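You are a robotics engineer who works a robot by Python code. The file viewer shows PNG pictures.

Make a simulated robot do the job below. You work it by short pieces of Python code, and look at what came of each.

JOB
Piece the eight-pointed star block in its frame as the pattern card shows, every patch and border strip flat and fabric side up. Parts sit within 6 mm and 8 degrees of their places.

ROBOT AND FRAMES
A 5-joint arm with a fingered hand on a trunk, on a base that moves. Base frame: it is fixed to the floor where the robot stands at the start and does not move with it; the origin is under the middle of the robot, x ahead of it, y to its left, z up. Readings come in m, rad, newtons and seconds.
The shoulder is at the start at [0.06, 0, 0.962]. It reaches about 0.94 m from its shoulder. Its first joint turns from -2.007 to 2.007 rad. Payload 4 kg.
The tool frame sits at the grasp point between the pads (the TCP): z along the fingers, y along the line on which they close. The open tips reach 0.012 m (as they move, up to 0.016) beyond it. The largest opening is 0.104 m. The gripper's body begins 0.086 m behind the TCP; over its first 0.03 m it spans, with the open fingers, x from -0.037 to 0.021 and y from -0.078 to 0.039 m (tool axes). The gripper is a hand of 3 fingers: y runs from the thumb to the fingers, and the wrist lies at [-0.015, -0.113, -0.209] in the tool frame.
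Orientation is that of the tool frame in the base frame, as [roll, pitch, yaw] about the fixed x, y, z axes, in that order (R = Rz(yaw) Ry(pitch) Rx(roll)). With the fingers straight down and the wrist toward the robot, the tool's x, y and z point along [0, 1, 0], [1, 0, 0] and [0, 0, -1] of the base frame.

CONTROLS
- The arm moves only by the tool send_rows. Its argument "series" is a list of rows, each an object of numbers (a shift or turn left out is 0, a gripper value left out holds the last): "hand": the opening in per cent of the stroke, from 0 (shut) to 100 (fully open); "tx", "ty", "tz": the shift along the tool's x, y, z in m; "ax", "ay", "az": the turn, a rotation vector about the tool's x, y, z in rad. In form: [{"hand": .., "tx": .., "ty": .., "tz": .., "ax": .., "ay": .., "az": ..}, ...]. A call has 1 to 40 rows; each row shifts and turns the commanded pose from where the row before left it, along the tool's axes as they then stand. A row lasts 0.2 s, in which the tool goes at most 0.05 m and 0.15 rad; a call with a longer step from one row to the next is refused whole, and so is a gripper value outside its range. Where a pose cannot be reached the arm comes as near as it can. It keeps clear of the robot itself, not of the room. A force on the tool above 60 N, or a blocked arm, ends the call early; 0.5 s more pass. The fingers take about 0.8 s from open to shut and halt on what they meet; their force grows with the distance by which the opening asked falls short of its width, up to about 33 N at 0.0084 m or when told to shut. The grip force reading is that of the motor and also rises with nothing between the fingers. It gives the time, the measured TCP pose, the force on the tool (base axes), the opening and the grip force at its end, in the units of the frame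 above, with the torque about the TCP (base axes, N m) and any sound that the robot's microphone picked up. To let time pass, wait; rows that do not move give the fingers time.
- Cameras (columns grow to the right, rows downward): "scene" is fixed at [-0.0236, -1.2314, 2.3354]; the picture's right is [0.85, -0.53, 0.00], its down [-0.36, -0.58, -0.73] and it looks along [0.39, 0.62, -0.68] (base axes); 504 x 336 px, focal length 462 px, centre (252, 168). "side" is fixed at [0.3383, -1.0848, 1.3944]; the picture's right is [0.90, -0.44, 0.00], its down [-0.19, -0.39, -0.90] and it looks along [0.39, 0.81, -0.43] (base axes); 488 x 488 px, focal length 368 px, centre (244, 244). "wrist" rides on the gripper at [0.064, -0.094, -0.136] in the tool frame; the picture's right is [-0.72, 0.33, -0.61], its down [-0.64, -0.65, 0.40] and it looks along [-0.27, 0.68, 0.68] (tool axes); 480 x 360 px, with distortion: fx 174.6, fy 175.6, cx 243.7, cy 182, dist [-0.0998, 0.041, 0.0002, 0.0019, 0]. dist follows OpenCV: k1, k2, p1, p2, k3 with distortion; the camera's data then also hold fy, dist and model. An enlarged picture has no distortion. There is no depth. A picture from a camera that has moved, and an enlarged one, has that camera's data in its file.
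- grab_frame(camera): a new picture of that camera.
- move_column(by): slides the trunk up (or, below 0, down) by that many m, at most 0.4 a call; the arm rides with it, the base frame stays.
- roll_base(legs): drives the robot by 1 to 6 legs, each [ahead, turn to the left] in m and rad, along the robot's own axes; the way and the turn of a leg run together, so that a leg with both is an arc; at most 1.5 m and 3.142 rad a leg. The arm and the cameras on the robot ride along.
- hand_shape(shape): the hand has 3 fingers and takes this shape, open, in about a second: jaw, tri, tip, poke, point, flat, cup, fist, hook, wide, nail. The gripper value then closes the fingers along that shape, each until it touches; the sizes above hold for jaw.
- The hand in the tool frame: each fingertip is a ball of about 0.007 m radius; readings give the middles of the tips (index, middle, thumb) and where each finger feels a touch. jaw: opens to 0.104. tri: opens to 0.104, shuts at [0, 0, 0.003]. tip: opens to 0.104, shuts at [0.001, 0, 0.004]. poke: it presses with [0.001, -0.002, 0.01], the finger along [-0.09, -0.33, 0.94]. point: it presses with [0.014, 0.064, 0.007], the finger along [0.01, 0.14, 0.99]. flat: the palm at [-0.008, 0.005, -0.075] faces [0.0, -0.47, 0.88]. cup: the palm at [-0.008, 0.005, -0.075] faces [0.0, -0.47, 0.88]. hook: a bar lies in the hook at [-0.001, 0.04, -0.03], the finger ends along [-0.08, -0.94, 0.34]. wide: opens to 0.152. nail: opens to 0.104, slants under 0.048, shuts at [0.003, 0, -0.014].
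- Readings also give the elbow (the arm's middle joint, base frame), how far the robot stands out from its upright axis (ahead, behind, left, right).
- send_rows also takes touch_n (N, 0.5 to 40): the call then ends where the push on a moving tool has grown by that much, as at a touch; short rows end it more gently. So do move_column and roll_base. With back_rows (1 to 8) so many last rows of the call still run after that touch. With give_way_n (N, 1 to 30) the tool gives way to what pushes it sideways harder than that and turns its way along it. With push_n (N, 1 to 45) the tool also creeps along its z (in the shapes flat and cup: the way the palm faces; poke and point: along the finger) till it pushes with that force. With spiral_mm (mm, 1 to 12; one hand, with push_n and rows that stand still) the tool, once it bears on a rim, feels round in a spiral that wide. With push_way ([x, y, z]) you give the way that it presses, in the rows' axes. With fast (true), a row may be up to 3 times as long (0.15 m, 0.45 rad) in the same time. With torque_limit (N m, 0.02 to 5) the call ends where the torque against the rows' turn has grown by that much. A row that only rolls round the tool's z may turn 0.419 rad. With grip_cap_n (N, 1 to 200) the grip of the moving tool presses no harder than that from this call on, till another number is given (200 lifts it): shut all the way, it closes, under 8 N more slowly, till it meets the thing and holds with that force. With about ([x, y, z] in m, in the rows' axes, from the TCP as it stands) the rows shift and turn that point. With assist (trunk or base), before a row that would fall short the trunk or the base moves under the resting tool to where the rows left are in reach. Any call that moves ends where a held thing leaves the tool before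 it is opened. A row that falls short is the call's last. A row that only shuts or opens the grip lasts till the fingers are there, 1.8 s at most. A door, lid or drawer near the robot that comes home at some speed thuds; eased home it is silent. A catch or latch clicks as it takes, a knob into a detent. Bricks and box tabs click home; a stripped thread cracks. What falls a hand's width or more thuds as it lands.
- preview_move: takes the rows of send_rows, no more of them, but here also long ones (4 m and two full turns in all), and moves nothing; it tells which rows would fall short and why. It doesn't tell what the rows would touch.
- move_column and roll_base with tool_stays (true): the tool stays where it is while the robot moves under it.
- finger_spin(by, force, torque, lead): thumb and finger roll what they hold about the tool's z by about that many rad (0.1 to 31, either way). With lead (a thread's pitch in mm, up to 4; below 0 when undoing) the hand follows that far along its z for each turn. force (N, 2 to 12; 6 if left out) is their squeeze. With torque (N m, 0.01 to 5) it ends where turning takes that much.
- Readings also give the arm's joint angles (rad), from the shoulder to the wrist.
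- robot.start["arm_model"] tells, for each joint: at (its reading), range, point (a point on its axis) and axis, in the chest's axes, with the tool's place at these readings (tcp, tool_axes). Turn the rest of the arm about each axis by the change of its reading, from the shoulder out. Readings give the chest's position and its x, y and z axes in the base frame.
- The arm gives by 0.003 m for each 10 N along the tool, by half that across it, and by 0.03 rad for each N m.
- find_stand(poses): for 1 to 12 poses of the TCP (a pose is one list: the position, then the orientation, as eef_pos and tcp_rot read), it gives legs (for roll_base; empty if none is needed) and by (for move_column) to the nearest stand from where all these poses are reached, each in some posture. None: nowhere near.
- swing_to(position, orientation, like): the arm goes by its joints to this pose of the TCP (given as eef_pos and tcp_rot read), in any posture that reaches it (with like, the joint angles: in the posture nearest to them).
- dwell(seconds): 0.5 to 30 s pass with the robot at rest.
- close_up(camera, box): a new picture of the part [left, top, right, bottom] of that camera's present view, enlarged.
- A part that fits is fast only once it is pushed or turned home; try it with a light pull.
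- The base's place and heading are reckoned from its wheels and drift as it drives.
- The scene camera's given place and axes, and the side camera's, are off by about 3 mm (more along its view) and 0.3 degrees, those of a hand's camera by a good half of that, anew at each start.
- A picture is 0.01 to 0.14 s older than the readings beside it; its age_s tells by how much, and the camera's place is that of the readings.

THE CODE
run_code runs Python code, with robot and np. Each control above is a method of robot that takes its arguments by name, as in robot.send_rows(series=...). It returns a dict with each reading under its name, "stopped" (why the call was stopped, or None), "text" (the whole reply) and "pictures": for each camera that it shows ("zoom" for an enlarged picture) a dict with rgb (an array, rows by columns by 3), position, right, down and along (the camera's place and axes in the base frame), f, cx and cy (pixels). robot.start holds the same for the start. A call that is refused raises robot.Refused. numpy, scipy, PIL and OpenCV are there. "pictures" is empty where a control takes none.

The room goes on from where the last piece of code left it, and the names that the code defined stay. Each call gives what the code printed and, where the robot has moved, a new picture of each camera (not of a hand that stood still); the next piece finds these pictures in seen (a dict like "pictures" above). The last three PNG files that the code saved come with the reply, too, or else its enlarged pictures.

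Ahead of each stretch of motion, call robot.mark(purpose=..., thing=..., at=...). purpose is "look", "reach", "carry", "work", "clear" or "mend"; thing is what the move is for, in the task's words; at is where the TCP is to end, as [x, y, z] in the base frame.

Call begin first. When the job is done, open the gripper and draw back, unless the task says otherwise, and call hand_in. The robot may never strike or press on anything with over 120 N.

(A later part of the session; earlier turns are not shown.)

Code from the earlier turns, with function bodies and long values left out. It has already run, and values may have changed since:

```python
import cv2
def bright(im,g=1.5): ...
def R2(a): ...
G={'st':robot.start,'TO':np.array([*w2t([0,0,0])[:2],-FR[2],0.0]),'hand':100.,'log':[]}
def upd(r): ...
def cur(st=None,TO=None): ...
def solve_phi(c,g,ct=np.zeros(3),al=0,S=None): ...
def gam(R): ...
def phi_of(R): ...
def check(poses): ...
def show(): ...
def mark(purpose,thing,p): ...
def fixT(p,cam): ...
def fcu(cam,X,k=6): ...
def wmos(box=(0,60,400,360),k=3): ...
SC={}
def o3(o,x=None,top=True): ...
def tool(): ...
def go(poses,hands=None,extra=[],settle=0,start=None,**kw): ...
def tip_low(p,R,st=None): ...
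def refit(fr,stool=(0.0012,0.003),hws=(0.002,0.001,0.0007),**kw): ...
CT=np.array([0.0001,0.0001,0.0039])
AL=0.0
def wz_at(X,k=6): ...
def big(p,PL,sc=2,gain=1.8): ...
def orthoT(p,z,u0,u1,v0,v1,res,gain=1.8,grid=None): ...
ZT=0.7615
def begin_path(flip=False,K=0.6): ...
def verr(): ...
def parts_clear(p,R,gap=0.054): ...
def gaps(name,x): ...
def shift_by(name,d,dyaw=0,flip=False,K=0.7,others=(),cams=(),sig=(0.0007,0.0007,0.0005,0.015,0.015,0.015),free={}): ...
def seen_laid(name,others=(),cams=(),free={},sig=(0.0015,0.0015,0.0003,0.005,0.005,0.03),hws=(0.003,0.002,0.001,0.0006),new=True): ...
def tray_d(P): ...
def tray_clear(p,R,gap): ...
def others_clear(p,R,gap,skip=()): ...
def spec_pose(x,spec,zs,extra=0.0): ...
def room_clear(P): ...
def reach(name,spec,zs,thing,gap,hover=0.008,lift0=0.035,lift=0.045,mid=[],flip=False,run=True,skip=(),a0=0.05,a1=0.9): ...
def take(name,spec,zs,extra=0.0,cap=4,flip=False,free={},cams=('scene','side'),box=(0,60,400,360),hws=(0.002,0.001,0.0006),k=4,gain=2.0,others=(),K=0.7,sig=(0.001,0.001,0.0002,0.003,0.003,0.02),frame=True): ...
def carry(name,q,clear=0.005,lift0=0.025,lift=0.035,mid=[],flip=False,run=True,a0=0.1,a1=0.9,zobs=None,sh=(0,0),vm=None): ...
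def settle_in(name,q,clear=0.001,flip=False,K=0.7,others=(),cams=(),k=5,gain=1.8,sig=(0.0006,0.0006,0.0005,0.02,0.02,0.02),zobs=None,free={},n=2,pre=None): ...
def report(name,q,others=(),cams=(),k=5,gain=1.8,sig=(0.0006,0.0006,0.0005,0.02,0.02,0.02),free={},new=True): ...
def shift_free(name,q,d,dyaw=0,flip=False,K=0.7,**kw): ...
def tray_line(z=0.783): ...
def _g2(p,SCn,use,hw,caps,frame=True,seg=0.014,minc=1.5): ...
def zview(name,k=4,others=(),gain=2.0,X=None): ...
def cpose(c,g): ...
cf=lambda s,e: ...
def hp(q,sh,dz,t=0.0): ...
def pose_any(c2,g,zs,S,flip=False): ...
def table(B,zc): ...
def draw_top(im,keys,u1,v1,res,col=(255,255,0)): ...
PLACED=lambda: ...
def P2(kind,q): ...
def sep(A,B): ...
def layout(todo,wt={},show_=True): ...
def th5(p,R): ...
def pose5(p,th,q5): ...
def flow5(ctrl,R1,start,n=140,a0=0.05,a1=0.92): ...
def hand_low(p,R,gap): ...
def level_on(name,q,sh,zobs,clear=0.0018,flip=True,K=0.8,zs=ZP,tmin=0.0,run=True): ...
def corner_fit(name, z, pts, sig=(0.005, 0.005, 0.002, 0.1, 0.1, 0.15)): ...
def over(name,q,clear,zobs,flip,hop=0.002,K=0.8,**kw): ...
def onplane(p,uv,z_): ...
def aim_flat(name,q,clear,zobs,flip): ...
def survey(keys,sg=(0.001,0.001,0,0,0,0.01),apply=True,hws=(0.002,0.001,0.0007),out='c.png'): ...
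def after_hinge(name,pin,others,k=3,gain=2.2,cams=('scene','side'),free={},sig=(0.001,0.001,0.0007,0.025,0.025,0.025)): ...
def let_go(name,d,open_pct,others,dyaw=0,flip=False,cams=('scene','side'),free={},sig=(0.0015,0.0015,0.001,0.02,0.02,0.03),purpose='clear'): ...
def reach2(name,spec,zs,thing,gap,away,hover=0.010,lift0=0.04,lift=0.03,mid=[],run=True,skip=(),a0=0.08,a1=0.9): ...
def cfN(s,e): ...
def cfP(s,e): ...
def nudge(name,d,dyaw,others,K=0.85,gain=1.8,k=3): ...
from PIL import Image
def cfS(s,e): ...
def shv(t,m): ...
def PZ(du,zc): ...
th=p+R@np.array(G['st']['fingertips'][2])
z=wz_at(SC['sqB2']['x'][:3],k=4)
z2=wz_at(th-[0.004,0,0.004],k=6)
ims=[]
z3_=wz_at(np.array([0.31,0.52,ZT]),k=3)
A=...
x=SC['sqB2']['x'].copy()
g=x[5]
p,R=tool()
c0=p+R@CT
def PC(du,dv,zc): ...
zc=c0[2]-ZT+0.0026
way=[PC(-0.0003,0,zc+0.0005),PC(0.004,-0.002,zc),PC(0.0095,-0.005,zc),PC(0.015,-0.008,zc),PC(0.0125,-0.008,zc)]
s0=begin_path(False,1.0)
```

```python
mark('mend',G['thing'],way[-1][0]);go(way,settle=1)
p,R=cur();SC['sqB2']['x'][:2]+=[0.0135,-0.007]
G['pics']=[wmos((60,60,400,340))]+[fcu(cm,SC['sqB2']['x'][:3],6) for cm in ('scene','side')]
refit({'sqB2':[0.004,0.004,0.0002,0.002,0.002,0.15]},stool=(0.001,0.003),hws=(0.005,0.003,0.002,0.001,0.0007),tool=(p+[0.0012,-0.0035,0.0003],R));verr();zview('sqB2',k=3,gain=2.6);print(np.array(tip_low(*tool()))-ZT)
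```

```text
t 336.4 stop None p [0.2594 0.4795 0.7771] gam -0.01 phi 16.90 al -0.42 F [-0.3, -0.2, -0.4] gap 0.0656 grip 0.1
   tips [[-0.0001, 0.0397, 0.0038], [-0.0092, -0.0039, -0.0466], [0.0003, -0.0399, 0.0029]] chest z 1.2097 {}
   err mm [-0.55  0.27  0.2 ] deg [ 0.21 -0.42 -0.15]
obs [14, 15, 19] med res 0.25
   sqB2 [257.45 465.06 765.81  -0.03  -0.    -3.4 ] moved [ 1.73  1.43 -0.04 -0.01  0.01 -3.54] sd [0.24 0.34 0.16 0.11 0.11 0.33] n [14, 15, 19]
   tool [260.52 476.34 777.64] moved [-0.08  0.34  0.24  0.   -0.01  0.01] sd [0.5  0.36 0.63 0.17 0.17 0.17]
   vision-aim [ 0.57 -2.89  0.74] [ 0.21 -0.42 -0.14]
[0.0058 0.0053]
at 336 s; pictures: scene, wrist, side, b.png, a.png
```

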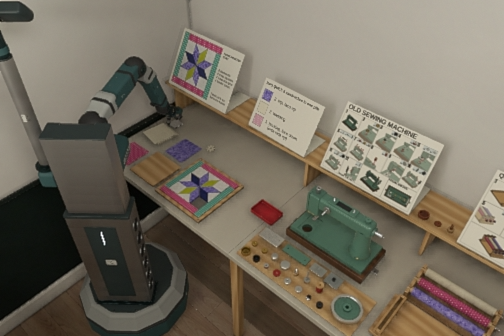

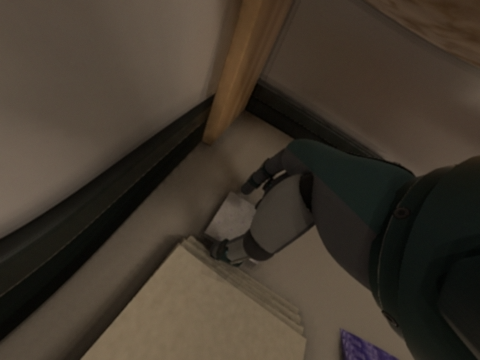

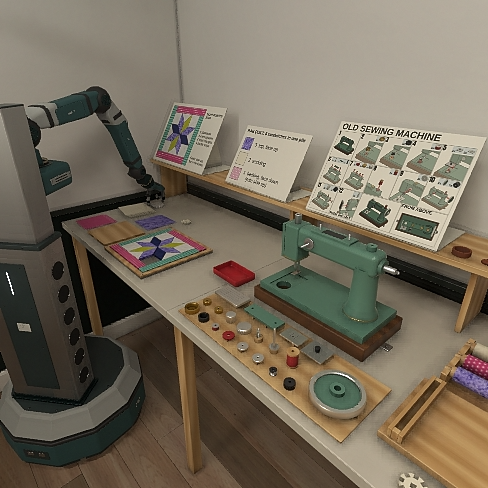

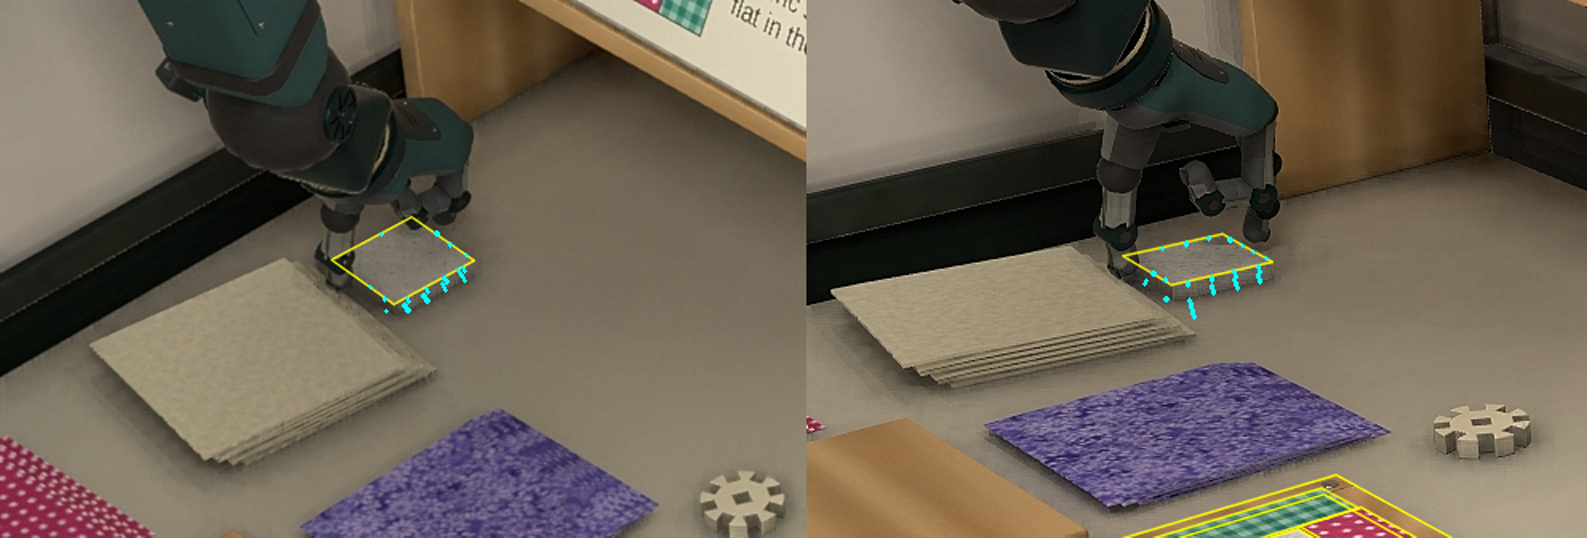

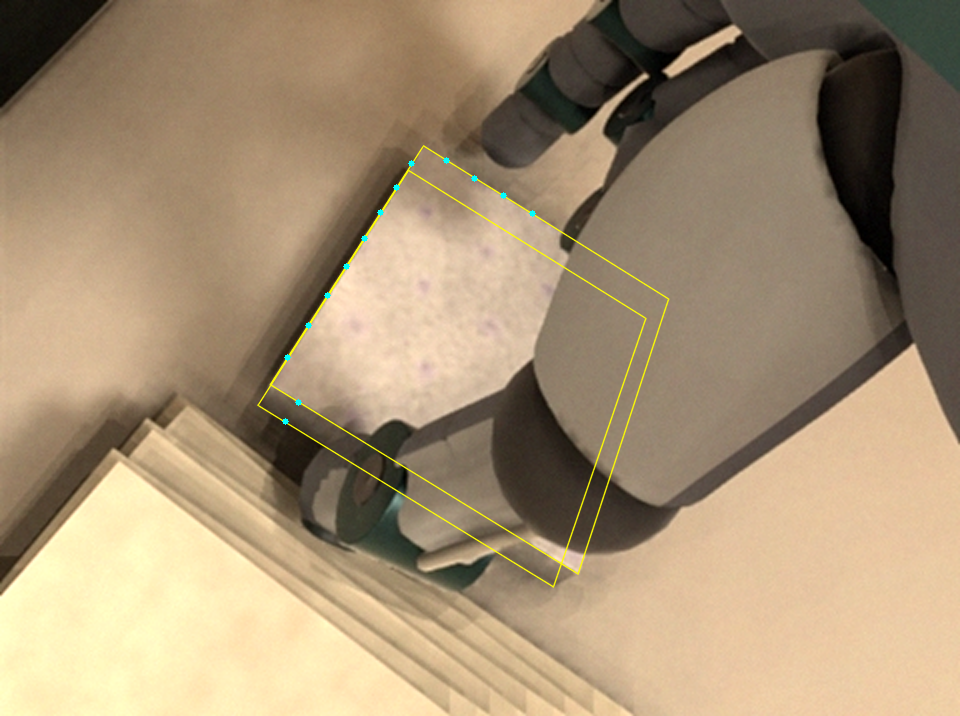

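```python
p,R=tool();th=p+R@np.array(G['st']['fingertips'][2]);print(np.round(th-[0,0,ZT],4),np.round(o3(SC['sqB2']),4))
z=wz_at(SC['sqB2']['x'][:3],k=3)
for nm,pts,h in [('sheet1 top',[(180,394),(270,462),(480,600),(632,712)],0.002)]: print(nm,[np.round(onplane(z,uv,ZT+h)[:2]*1e3,1).tolist() for uv in pts])
z2=wz_at(th-[0.004,0,0.004],k=6);A=big(z2,[o3(SC['sqB2'],top=False)]+[np.array([[u,0.44,ZT+0.002],[u,0.54,ZT+0.002]]) for u in (0.2008,)],sc=2,gain=2.8);Image.fromarray(A).save('a.png')
ims=[]
for cm in ('scene','side'):
    pc=fcu(cm,th,12);im=bright(pc['rgb'],2.0);im=im[(im.shape[0]-336)//2:][:336];ims.append(im)
Image.fromarray(cv2.resize(np.hstack(ims),None,fx=1.6,fy=1.6,interpolation=cv2.INTER_CUBIC)).save('b.png')
pc=fcu('scene',np.array([0.15,0.45,ZT]),5);p0=fixT(robot.start['pictures']['scene'],'scene') if 'pictures' in robot.start else None
A=orthoT(pc,ZT+0.005,0.02,0.30,0.33,0.57,0.0005,gain=2.0,grid=0.02);B=orthoT(p0,ZT+0.005,0.02,0.30,0.33,0.57,0.0005,gain=2.0,grid=0.02);Image.fromarray(np.hstack([B,A])).save('c.png')
```

```text
[0.2206 0.4775 0.0132] [[0.2883 0.4924 0.7705]
 [0.2301 0.4959 0.7705]
 [0.2266 0.4377 0.7705]
 [0.2848 0.4342 0.7705]]
sheet1 top [[224.7, 507.7], [221.9, 489.8], [218.3, 449.8], [214.1, 420.3]]
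at 336 s; pictures: a.png, b.png, c.png
```

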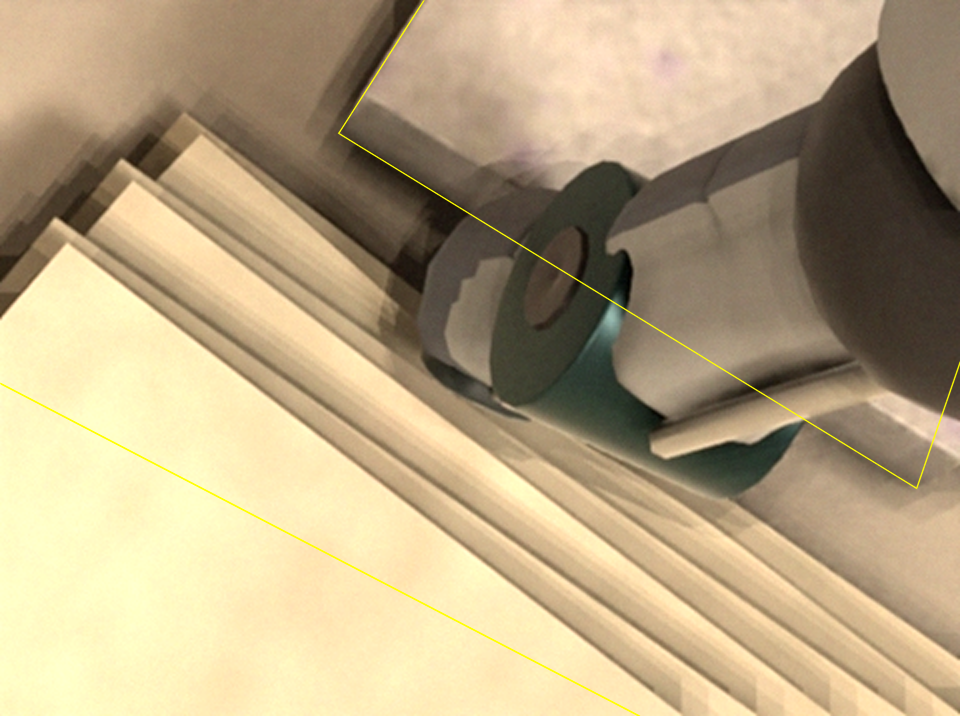

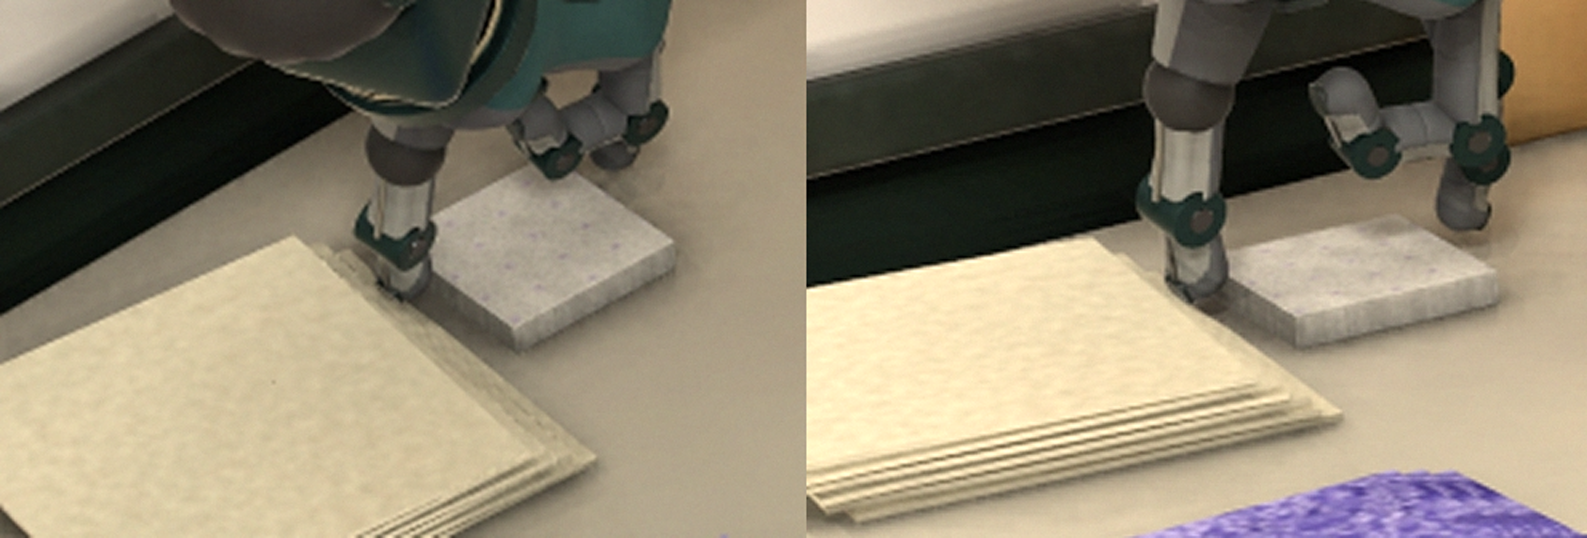

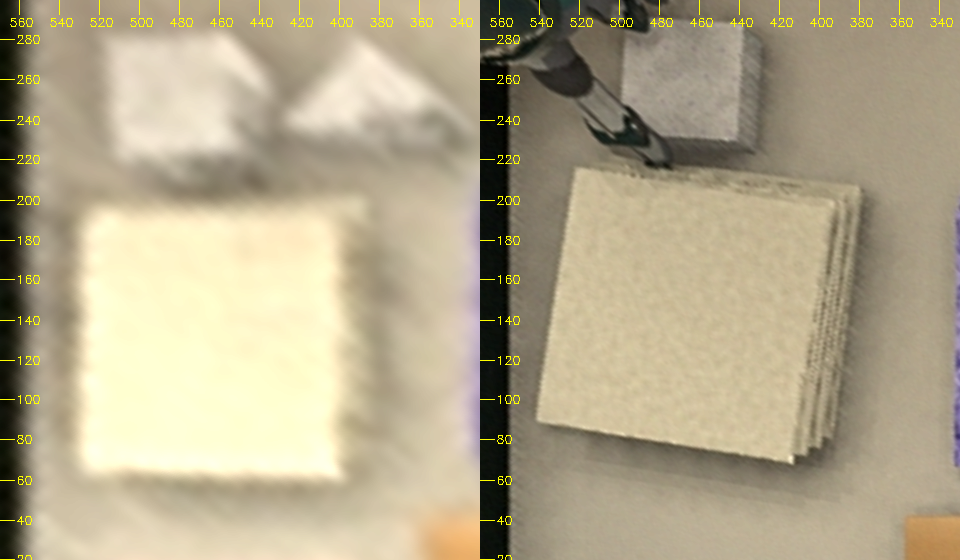

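```python
p,R=tool();c0=p+R@CT;zc=c0[2]-ZT;g0=gam(R);g1=SC['sqB2']['x'][5]
def PC(du,dv,dz,g): return solve_phi(np.r_[c0[0]+du,c0[1]+dv,ZT+zc+dz],g,CT,AL)[:2]
fs=[0.25,0.5,0.75,1.0]
way=[PC(-0.002*f,0.0035*f,-0.0003*f,g0+(g1-g0)*f) for f in fs]+[PC(-0.002,0.0035,-0.0003,g1),PC(-0.002,0.0035,0.006,g1),PC(-0.002,0.0035,0.012,g1)]
hands=[64+(97-64)*f for f in fs]+[None]*3
G['aim']=None;s0=begin_path(False,1.0);assert check(way);print(parts_clear(*way[3],0.1),parts_clear(*way[-1],0.1),np.degrees(phi_of(way[-1][1])))
mark('mend','cream cloth pile',way[3][0]);go(way,hands,settle=1)
p,R=cur()
G['pics']=[wmos((60,60,400,340))]+[fcu(cm,SC['sqB2']['x'][:3],6) for cm in ('scene','side')]
refit({'sqB2':[0.001,0.001,0.0002,0.002,0.002,0.02]},stool=(0.001,0.003),hws=(0.003,0.002,0.001,0.0007),tool=(p+[0.0012,-0.0032,0.0004],R));verr();zview('sqB2',k=3,gain=2.6);print(np.array(tip_low(*tool()))-ZT)
pc=fcu('scene',np.array([0.15,0.45,ZT]),5);A=orthoT(pc,ZT+0.005,0.02,0.30,0.33,0.57,0.0005,gain=2.0,grid=0.02);Image.fromarray(np.hstack([B,A])).save('c.png')
```

```text
n 7 bad [] q_end [ 0.3465  1.1984  1.5733 -0.3515  0.5415] wrist dist 0.543 0.551
[0.0757 0.084  0.0768 0.1078 0.0555 0.0595] [0.0757 0.0783 0.0664 0.1078 0.0555 0.0595] 19.905037051050943
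t 338.2 stop None p [0.2556 0.4834 0.7899] gam -3.10 phi 19.88 al -0.03 F [0.4, -0.1, -1.2] gap 0.0969 grip 0.1
   tips [[-0.0001, 0.0571, 0.0029], [-0.0092, -0.0039, -0.0466], [0.0002, -0.0583, 0.0015]] chest z 1.2097 {}
   err mm [-2.85  3.72  0.33] deg [-0.03 -0.03  0.3 ]
obs [17, 23, 23] med res 0.19
   sqB2 [257.43 465.1  765.81  -0.04  -0.02  -3.37] moved [-0.02  0.04 -0.   -0.01 -0.01  0.03] sd [0.2  0.28 0.15 0.1  0.1  0.28] n [17, 23, 23]
   tool [257.47 480.17 790.04] moved [ 0.66 -0.01 -0.26  0.01  0.02 -0.  ] sd [0.45 0.3  0.64 0.17 0.17 0.16]
   vision-aim [-0.99  0.52  0.46] [-0.02 -0.01  0.3 ]
[0.0188 0.0193]
at 338 s; pictures: scene, wrist, side, b.png, a.png, c.png
```

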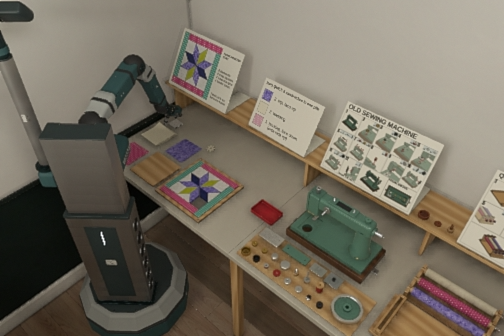

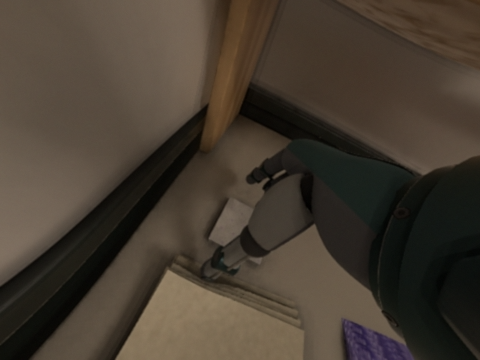

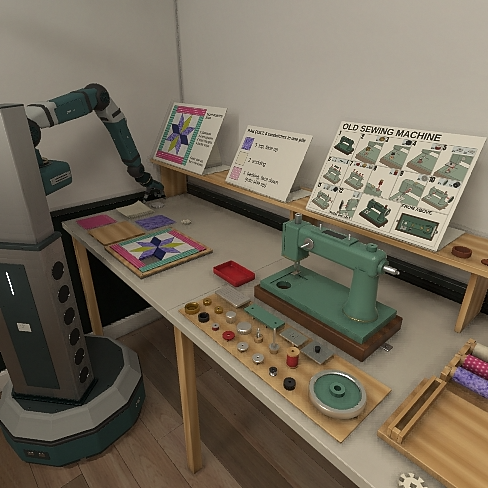

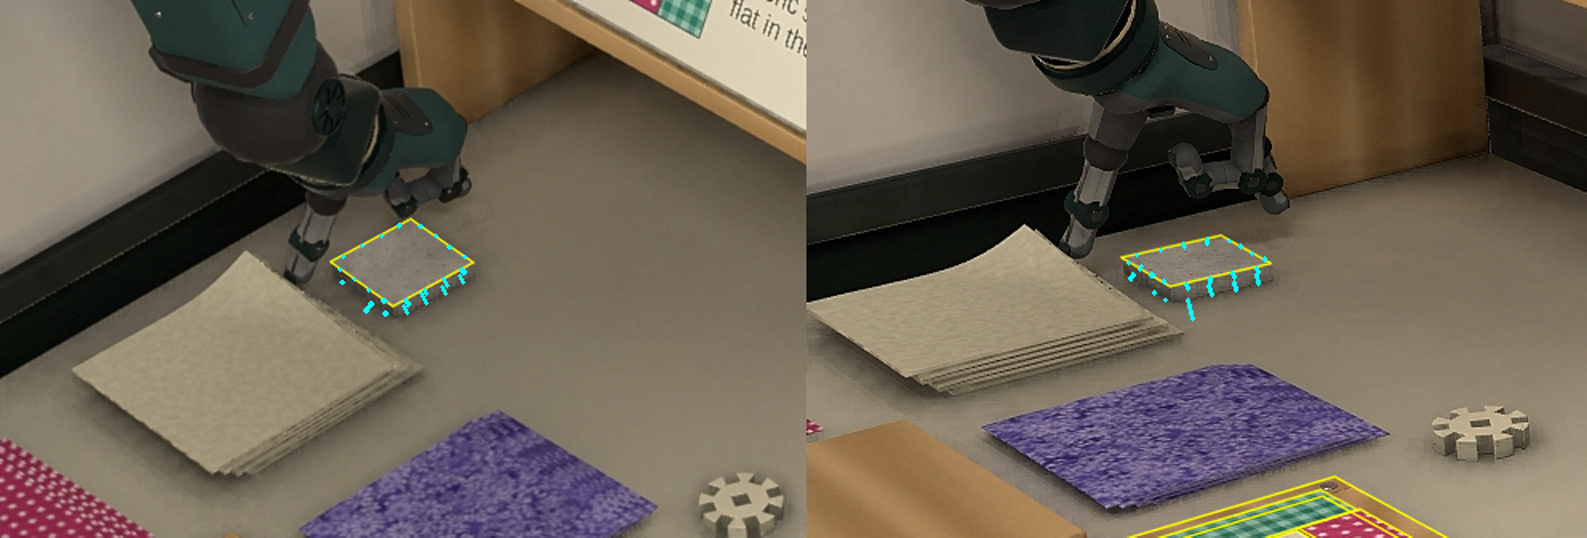

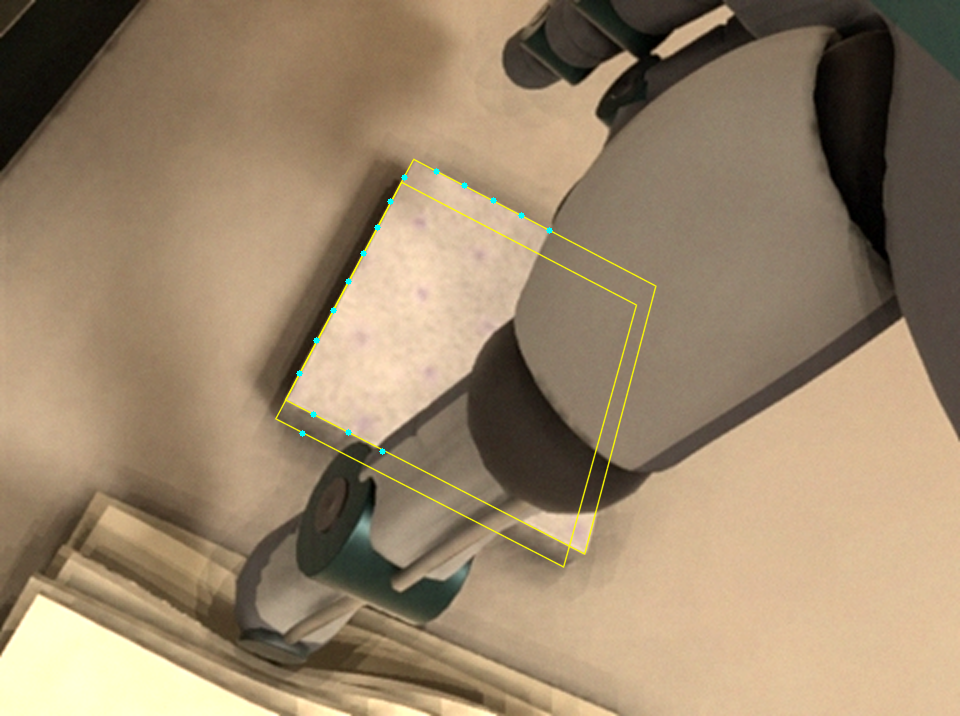

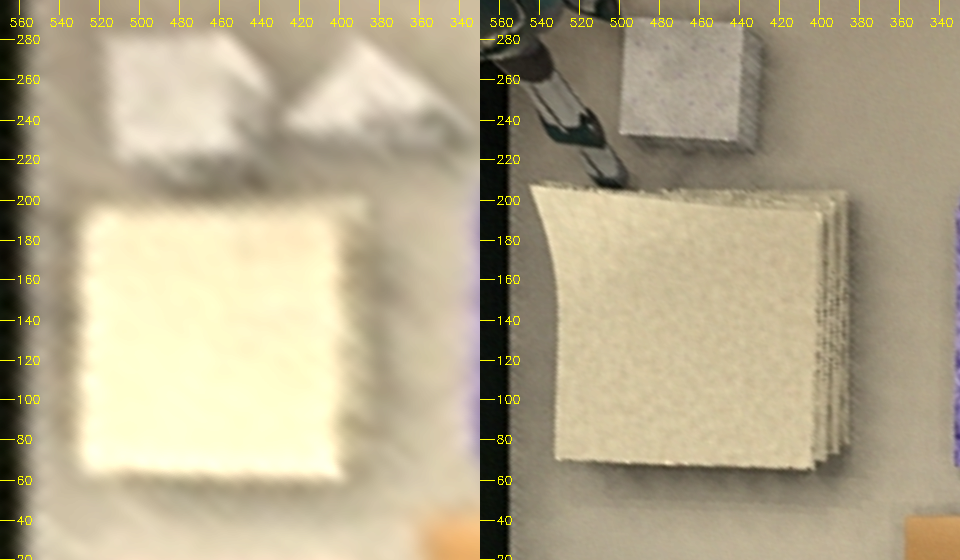

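```python
p,R=tool();th=p+R@np.array(G['st']['fingertips'][2]);print(np.round(th-[0,0,ZT],4))
z2=wz_at(th-[0.006,0,0.004],k=6);A=big(z2,[],sc=2,gain=2.6);Image.fromarray(A).save('a.png')
ims=[]
for cm in ('scene','side'):
    pc=fcu(cm,th-[0.005,0,0.005],18);im=bright(pc['rgb'],2.0);im=im[(im.shape[0]-336)//2:][:336];ims.append(im)
Image.fromarray(cv2.resize(np.hstack(ims),None,fx=1.6,fy=1.6,interpolation=cv2.INTER_CUBIC)).save('b.png')
print(G['st']['force'],G['st'].get('touch'),G['st']['text'][-600:])
```

```text
[0.1993 0.484  0.0272]
[0.4, -0.1, -1.2] None force: [0.4, -0.1, -1.2]
wrist_torque: [-0.01, -0.01, 0.01]
finger_gap: 0.0969
gripper_force: 0.1
shape: tip
fingertips: [[-0.0001, 0.0571, 0.0029], [-0.0092, -0.0039, -0.0466], [0.0002, -0.0583, 0.0015]]
joint angles: [0.342, 1.203, 0.0, 1.569, 0.0, -0.351, 0.541]
elbow: [0.479, 0.5174, 1.2952]
joints allow a turn about the tool's z of: [0.0, 0.0]
trunk travel left (down, up): [-0.725, 0.265]
robot x, y, heading: [0.1843, 0.2686, 0.988]
stands out: [0.719, 0.286, 0.326, 0.326]
chest position: [0.1852, 0.2692, 1.2097]
chest axes: [[0.5499, 0.8352, 0.0], [-0.8352, 0.5499, 0.0], [0.0, 0.0, 1.0]]
at 338 s; pictures: a.png, b.png
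```

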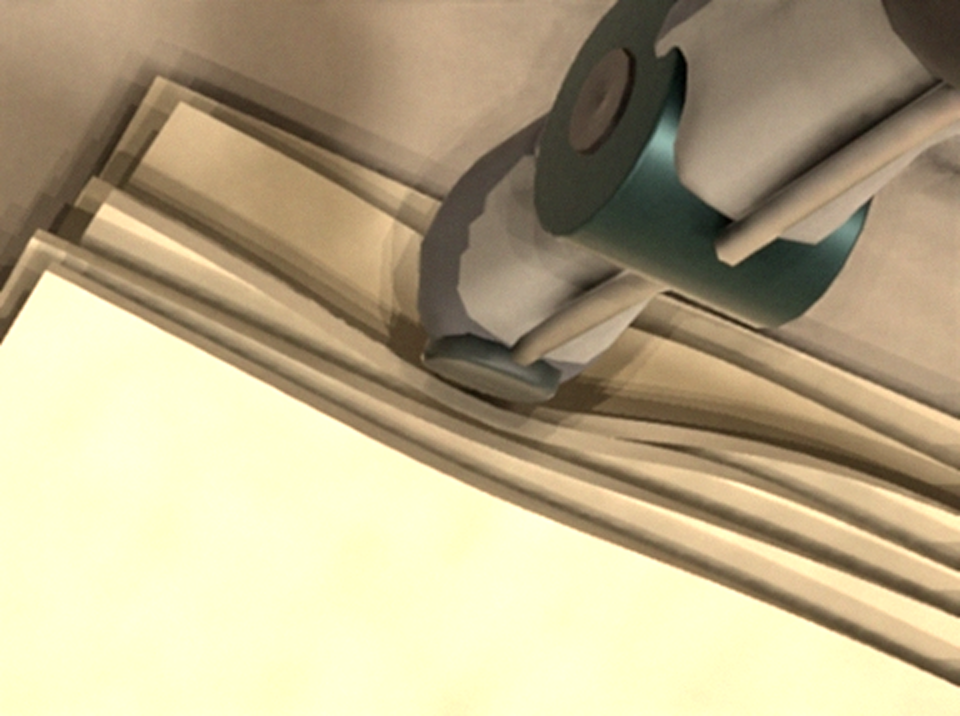

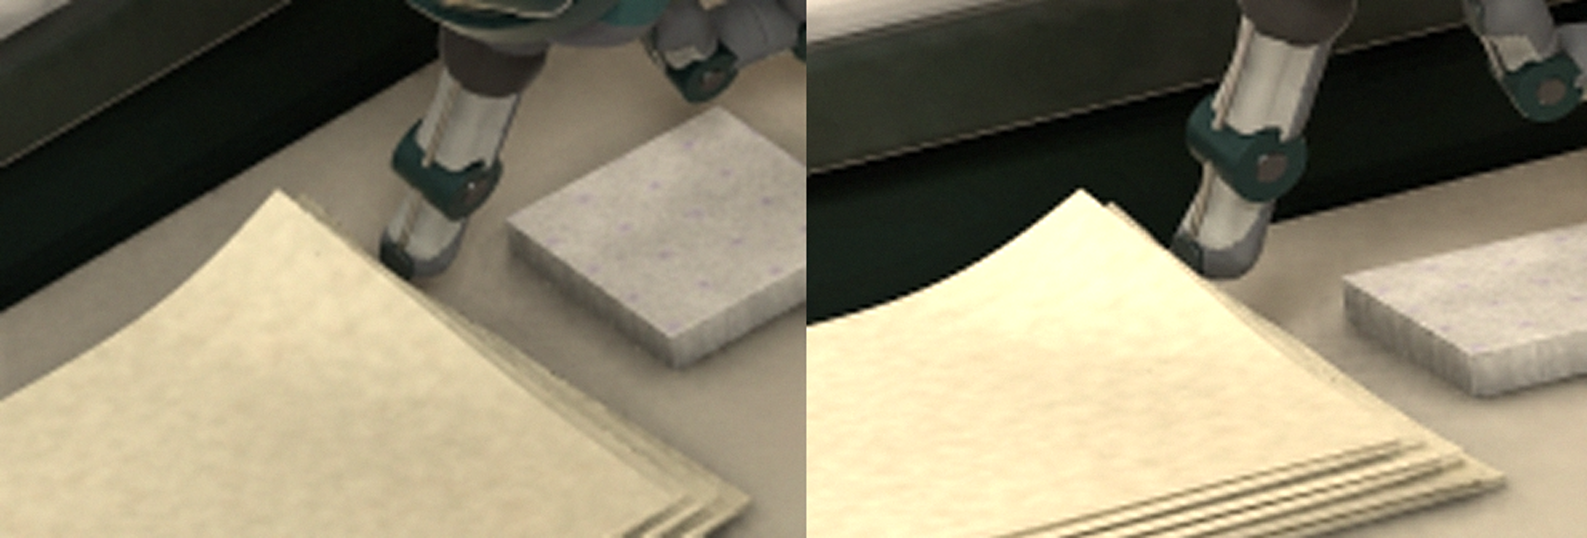

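```python
mark('mend','cream cloth pile',tool()[0]);tl0=tool();upd(robot.send_rows(series=[{'hand':80.0},{'tx':0.},{'tx':0.}]));show();G['tool']=tl0
p,R=tool();th=p+R@np.array(G['st']['fingertips'][2]);print(np.round(th-[0,0,ZT],4))
z2=wz_at(th-[0.006,0,0.004],k=5);A=big(z2,[],sc=2,gain=2.6);Image.fromarray(A).save('a.png')
ims=[]
for cm in ('scene','side'):
    pc=fcu(cm,th-[0.015,0,0.005],12);im=bright(pc['rgb'],2.0);im=im[(im.shape[0]-336)//2:][:336];ims.append(im)
Image.fromarray(cv2.resize(np.hstack(ims),None,fx=1.6,fy=1.6,interpolation=cv2.INTER_CUBIC)).save('b.png')
```

```text
t 339.7 stop None p [0.2555 0.4834 0.7897] gam -3.06 phi 19.77 al 0.09 F [0.8, -0.4, -0.5] gap 0.08 grip 0.2
   tips [[0.0005, 0.0485, 0.0046], [-0.0092, -0.0039, -0.0466], [-0.0002, -0.0493, 0.0028]] chest z 1.2097 {}
[0.2083 0.4836 0.0258]
at 340 s; pictures: scene, wrist, side, a.png, b.png
```

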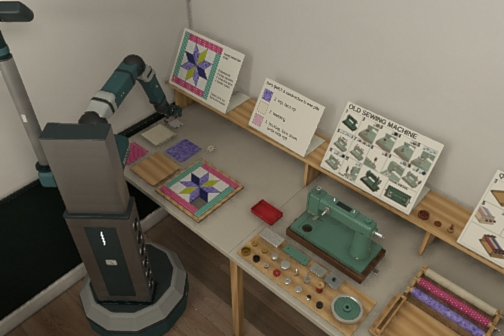

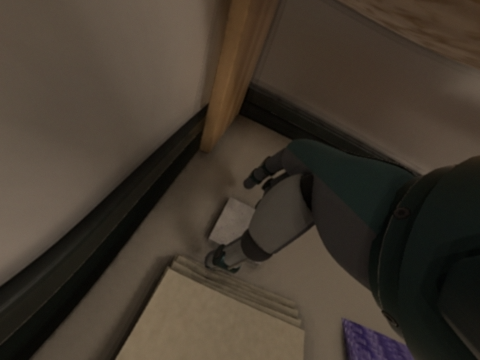

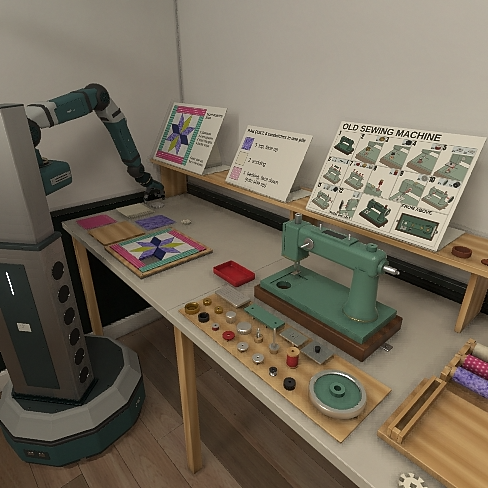

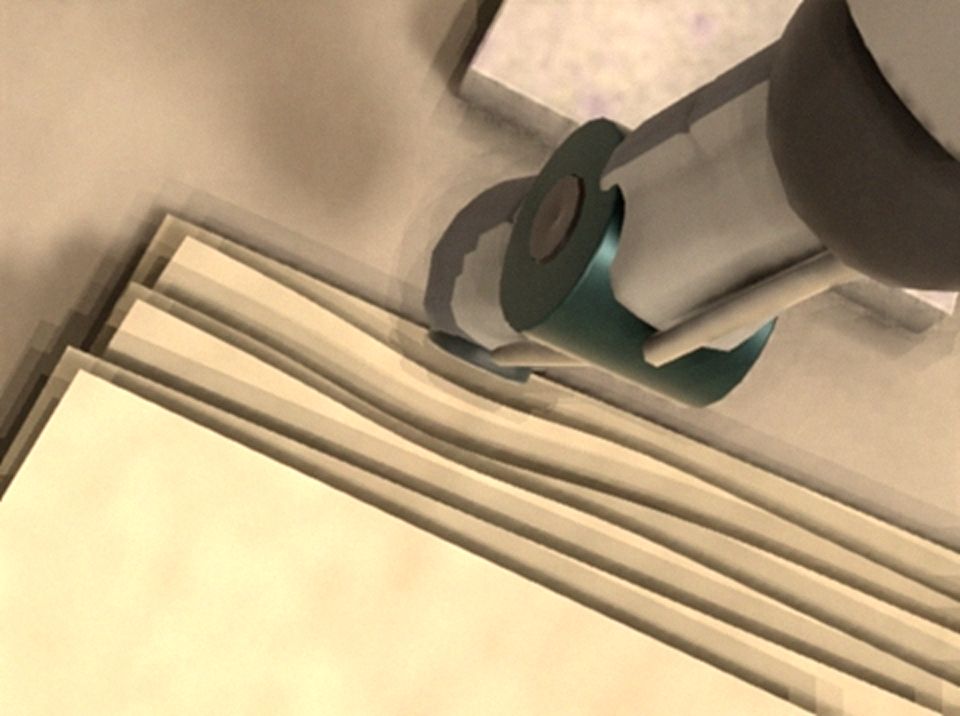

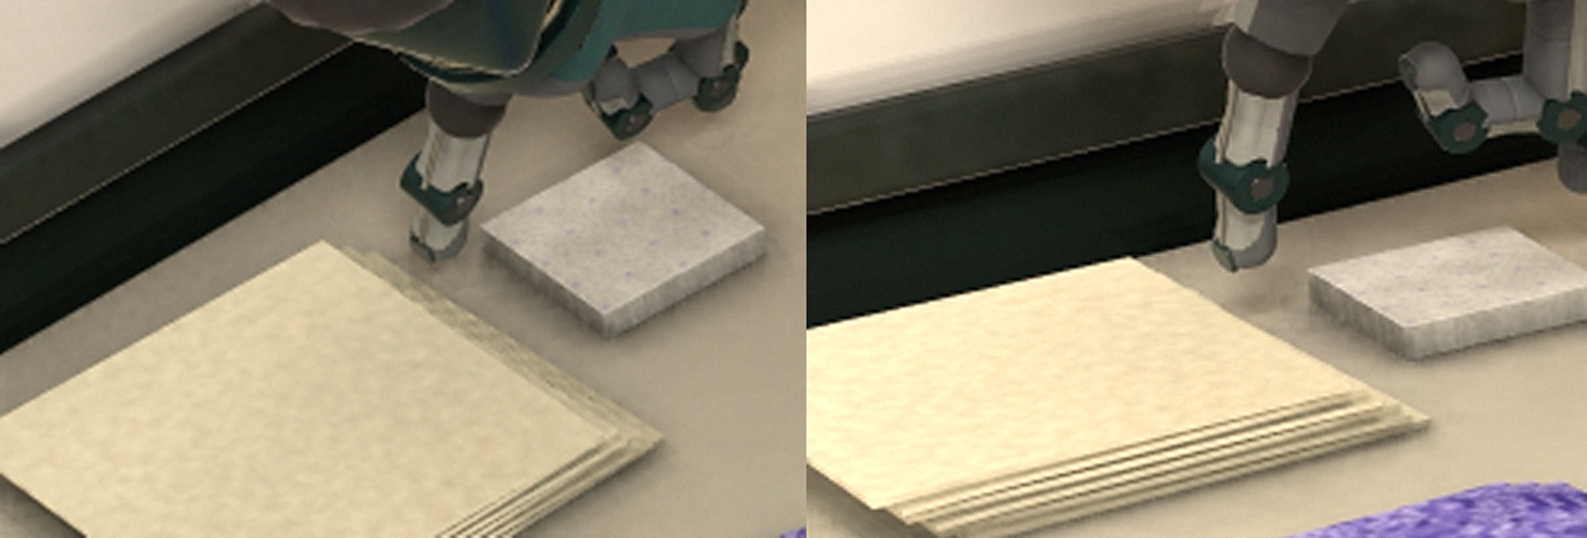

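```python
p,R=cur()
G['pics']=[wmos((60,60,400,340))]+[fcu(cm,SC['sqB2']['x'][:3],6) for cm in ('scene','side')]
refit({'sqB2':[0.0005,0.0005,0.0002,0.002,0.002,0.01]},stool=(0.001,0.003),hws=(0.002,0.001,0.0007),tool=(p+[0.0018,-0.0032,0.0002],R));zview('sqB2',k=3,gain=2.6);print(np.array(tip_low(*tool()))-ZT)
z2=wz_at(th-[0.006,0,0.004],k=5)
print([np.round(onplane(z2,uv,ZT+0.002)[:2]*1e3,1).tolist() for uv in [(167,213),(420,327),(540,375),(958,550)]],np.round(o3(SC['sqB2'])[:,:2]*1e3,1).tolist())
pc=fcu('scene',np.array([0.15,0.45,ZT]),5);A=orthoT(pc,ZT+0.005,0.02,0.30,0.33,0.57,0.0005,gain=2.0,grid=0.02);Image.fromarray(np.hstack([B,A])).save('c.png')
```

```text
obs [17, 22, 23] med res 0.20
   sqB2 [257.45 465.1  765.8   -0.05  -0.02  -3.32] moved [ 0.03  0.01 -0.01 -0.01 -0.    0.04] sd [0.19 0.25 0.14 0.1  0.1  0.26] n [17, 22, 23]
   tool [257.41 480.28 789.7 ] moved [ 0.09  0.08 -0.2   0.01  0.01 -0.  ] sd [0.45 0.27 0.65 0.17 0.17 0.16]
[0.017  0.0177]
[[207.2, 516.9], [206.8, 489.2], [207.2, 476.1], [207.7, 428.9]] [[288.2, 492.5], [230.0, 495.9], [226.7, 437.7], [284.9, 434.3]]
at 340 s; pictures: b.png, a.png, c.png
```

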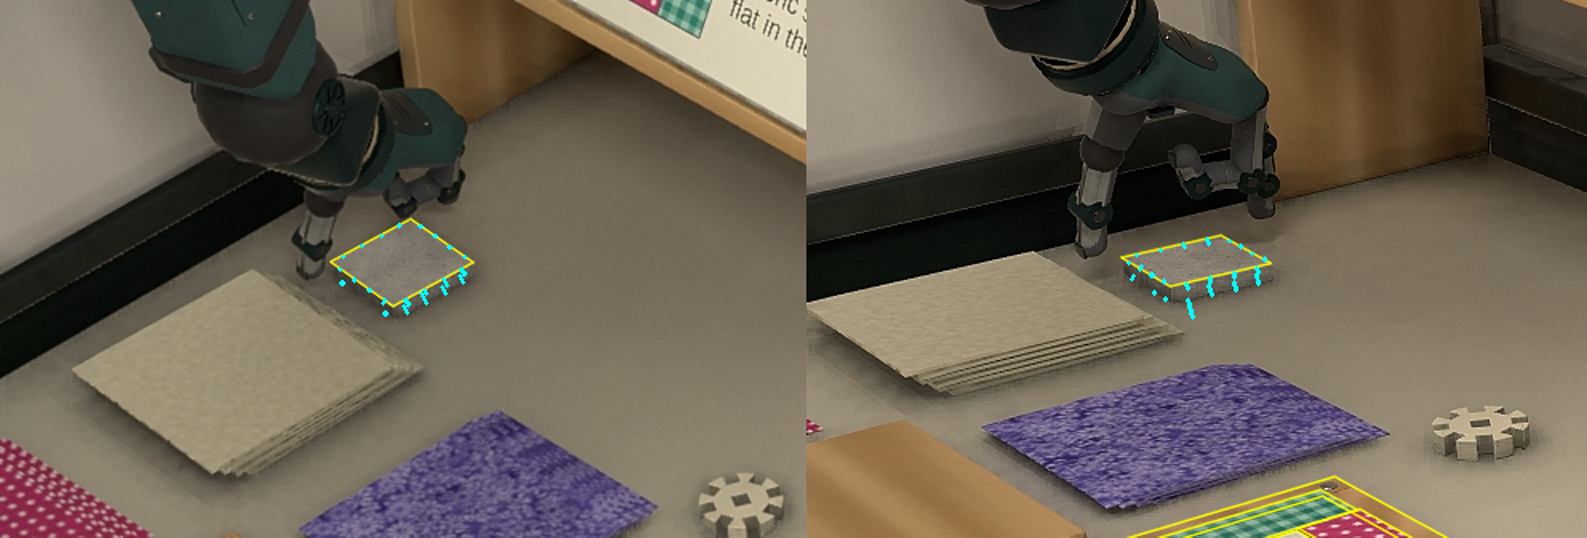

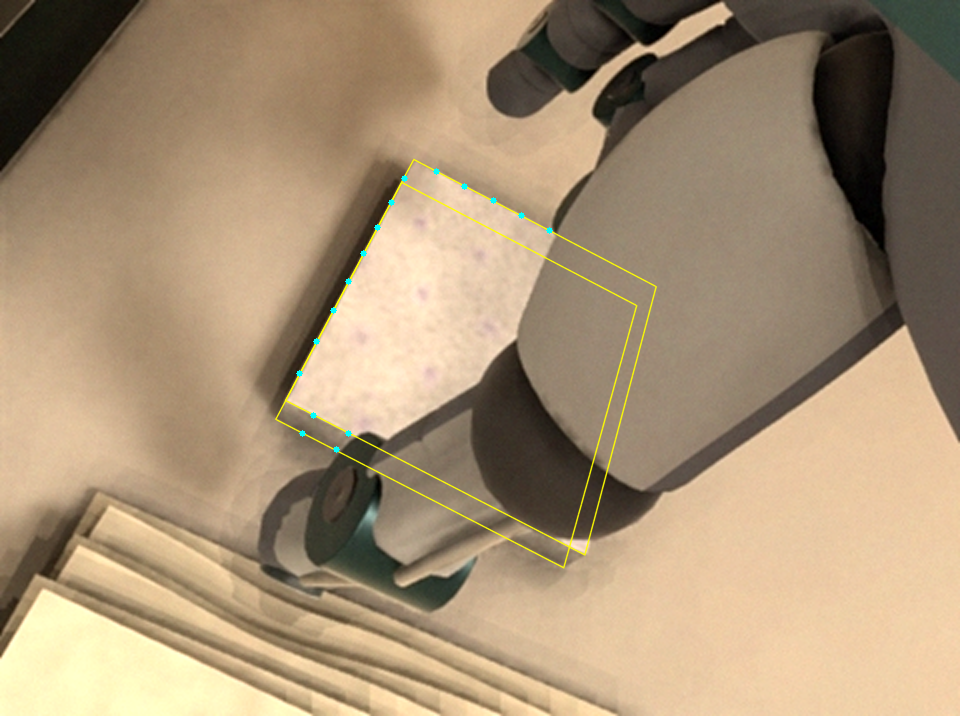

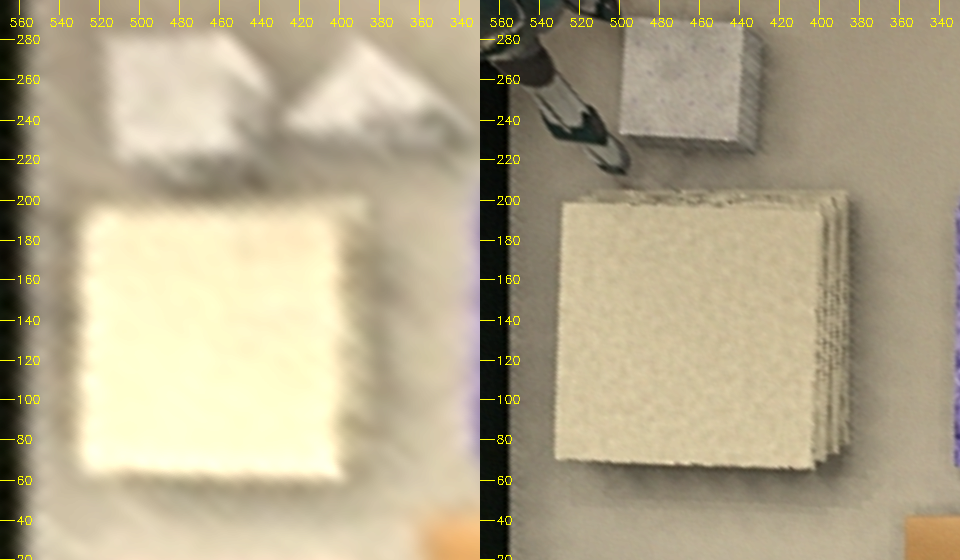

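```python
x=SC['sqB2']['x'];g=x[5];yv=R2(g)@[1,0];xv=R2(g)@[0,1]
def PZ(du,zc): 
    c=x[:2]+yv*du+xv*0.017;return solve_phi(np.r_[c,ZT+zc],g,CT,AL)[:2]
way=[PZ(0.001,0.0235),PZ(0.0016,0.020),PZ(0.0016,0.014),PZ(0.0016,0.0088)]
s0=begin_path(False,0.9);assert check(way)
for w in way: print(np.round((w[0]-s0[0])*1e3,1),np.round((w[0]+w[1]@np.array([0,-0.040,0.0033])-[0,0,ZT])*1e3,1))
mark('reach',G['thing'],way[-1][0]);go(way,[63.0,None,None,None],settle=1)
p,R=cur()
G['pics']=[wmos((60,60,400,340))]+[fcu(cm,SC['sqB2']['x'][:3],6) for cm in ('scene','side')]
refit({'sqB2':[0.0006,0.0006,0.0002,0.002,0.002,0.02]},stool=(0.001,0.003),hws=(0.003,0.002,0.001,0.0007),tool=(p+[0.0015,-0.0035,0.0002],R));verr();zview('sqB2',k=3,gain=2.6);print(np.array(tip_low(*tool()))-ZT)
p,R=tool();print(R2(-g)@((p+R@CT)[:2]-SC['sqB2']['x'][:2]))
```

```text
n 4 bad [] q_end [ 0.3459  1.2424  1.5353 -0.3572  0.5404] wrist dist 0.545 0.551
[ 1.7  0.4 -1.1] [219.4 484.   24. ]
[ 2.3  0.4 -4.6] [220.  484.   20.5]
[  2.3   0.4 -10.6] [220.  484.   14.5]
[  2.3   0.4 -15.8] [220.  484.    9.3]
t 340.8 stop None p [0.2591 0.4836 0.7732] gam -3.06 phi 19.77 al 0.09 F [0.3, -0.2, 0.3] gap 0.0651 grip 0.0
   tips [[0.0001, 0.039, 0.0042], [-0.0092, -0.0039, -0.0466], [0.0002, -0.0407, 0.0032]] chest z 1.2097 {}
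   err mm [-0.73  3.06 -0.73] deg [-0.09  0.09  0.27]
obs [11, 17, 20] med res 0.28
   sqB2 [257.54 465.1  765.79  -0.05  -0.04  -3.38] moved [ 0.08 -0.   -0.01  0.   -0.02 -0.06] sd [0.23 0.28 0.15 0.11 0.11 0.33] n [11, 17, 20]
   tool [260.53 480.54 773.31] moved [-0.09  0.42 -0.09 -0.    0.   -0.01] sd [0.66 0.3  0.79 0.17 0.17 0.17]
   vision-aim [ 0.68 -0.03 -0.63] [-0.09  0.09  0.26]
[0.0008 0.001 ]
[0.0022 0.017 ]
at 341 s; pictures: scene, wrist, side, b.png, a.png
```

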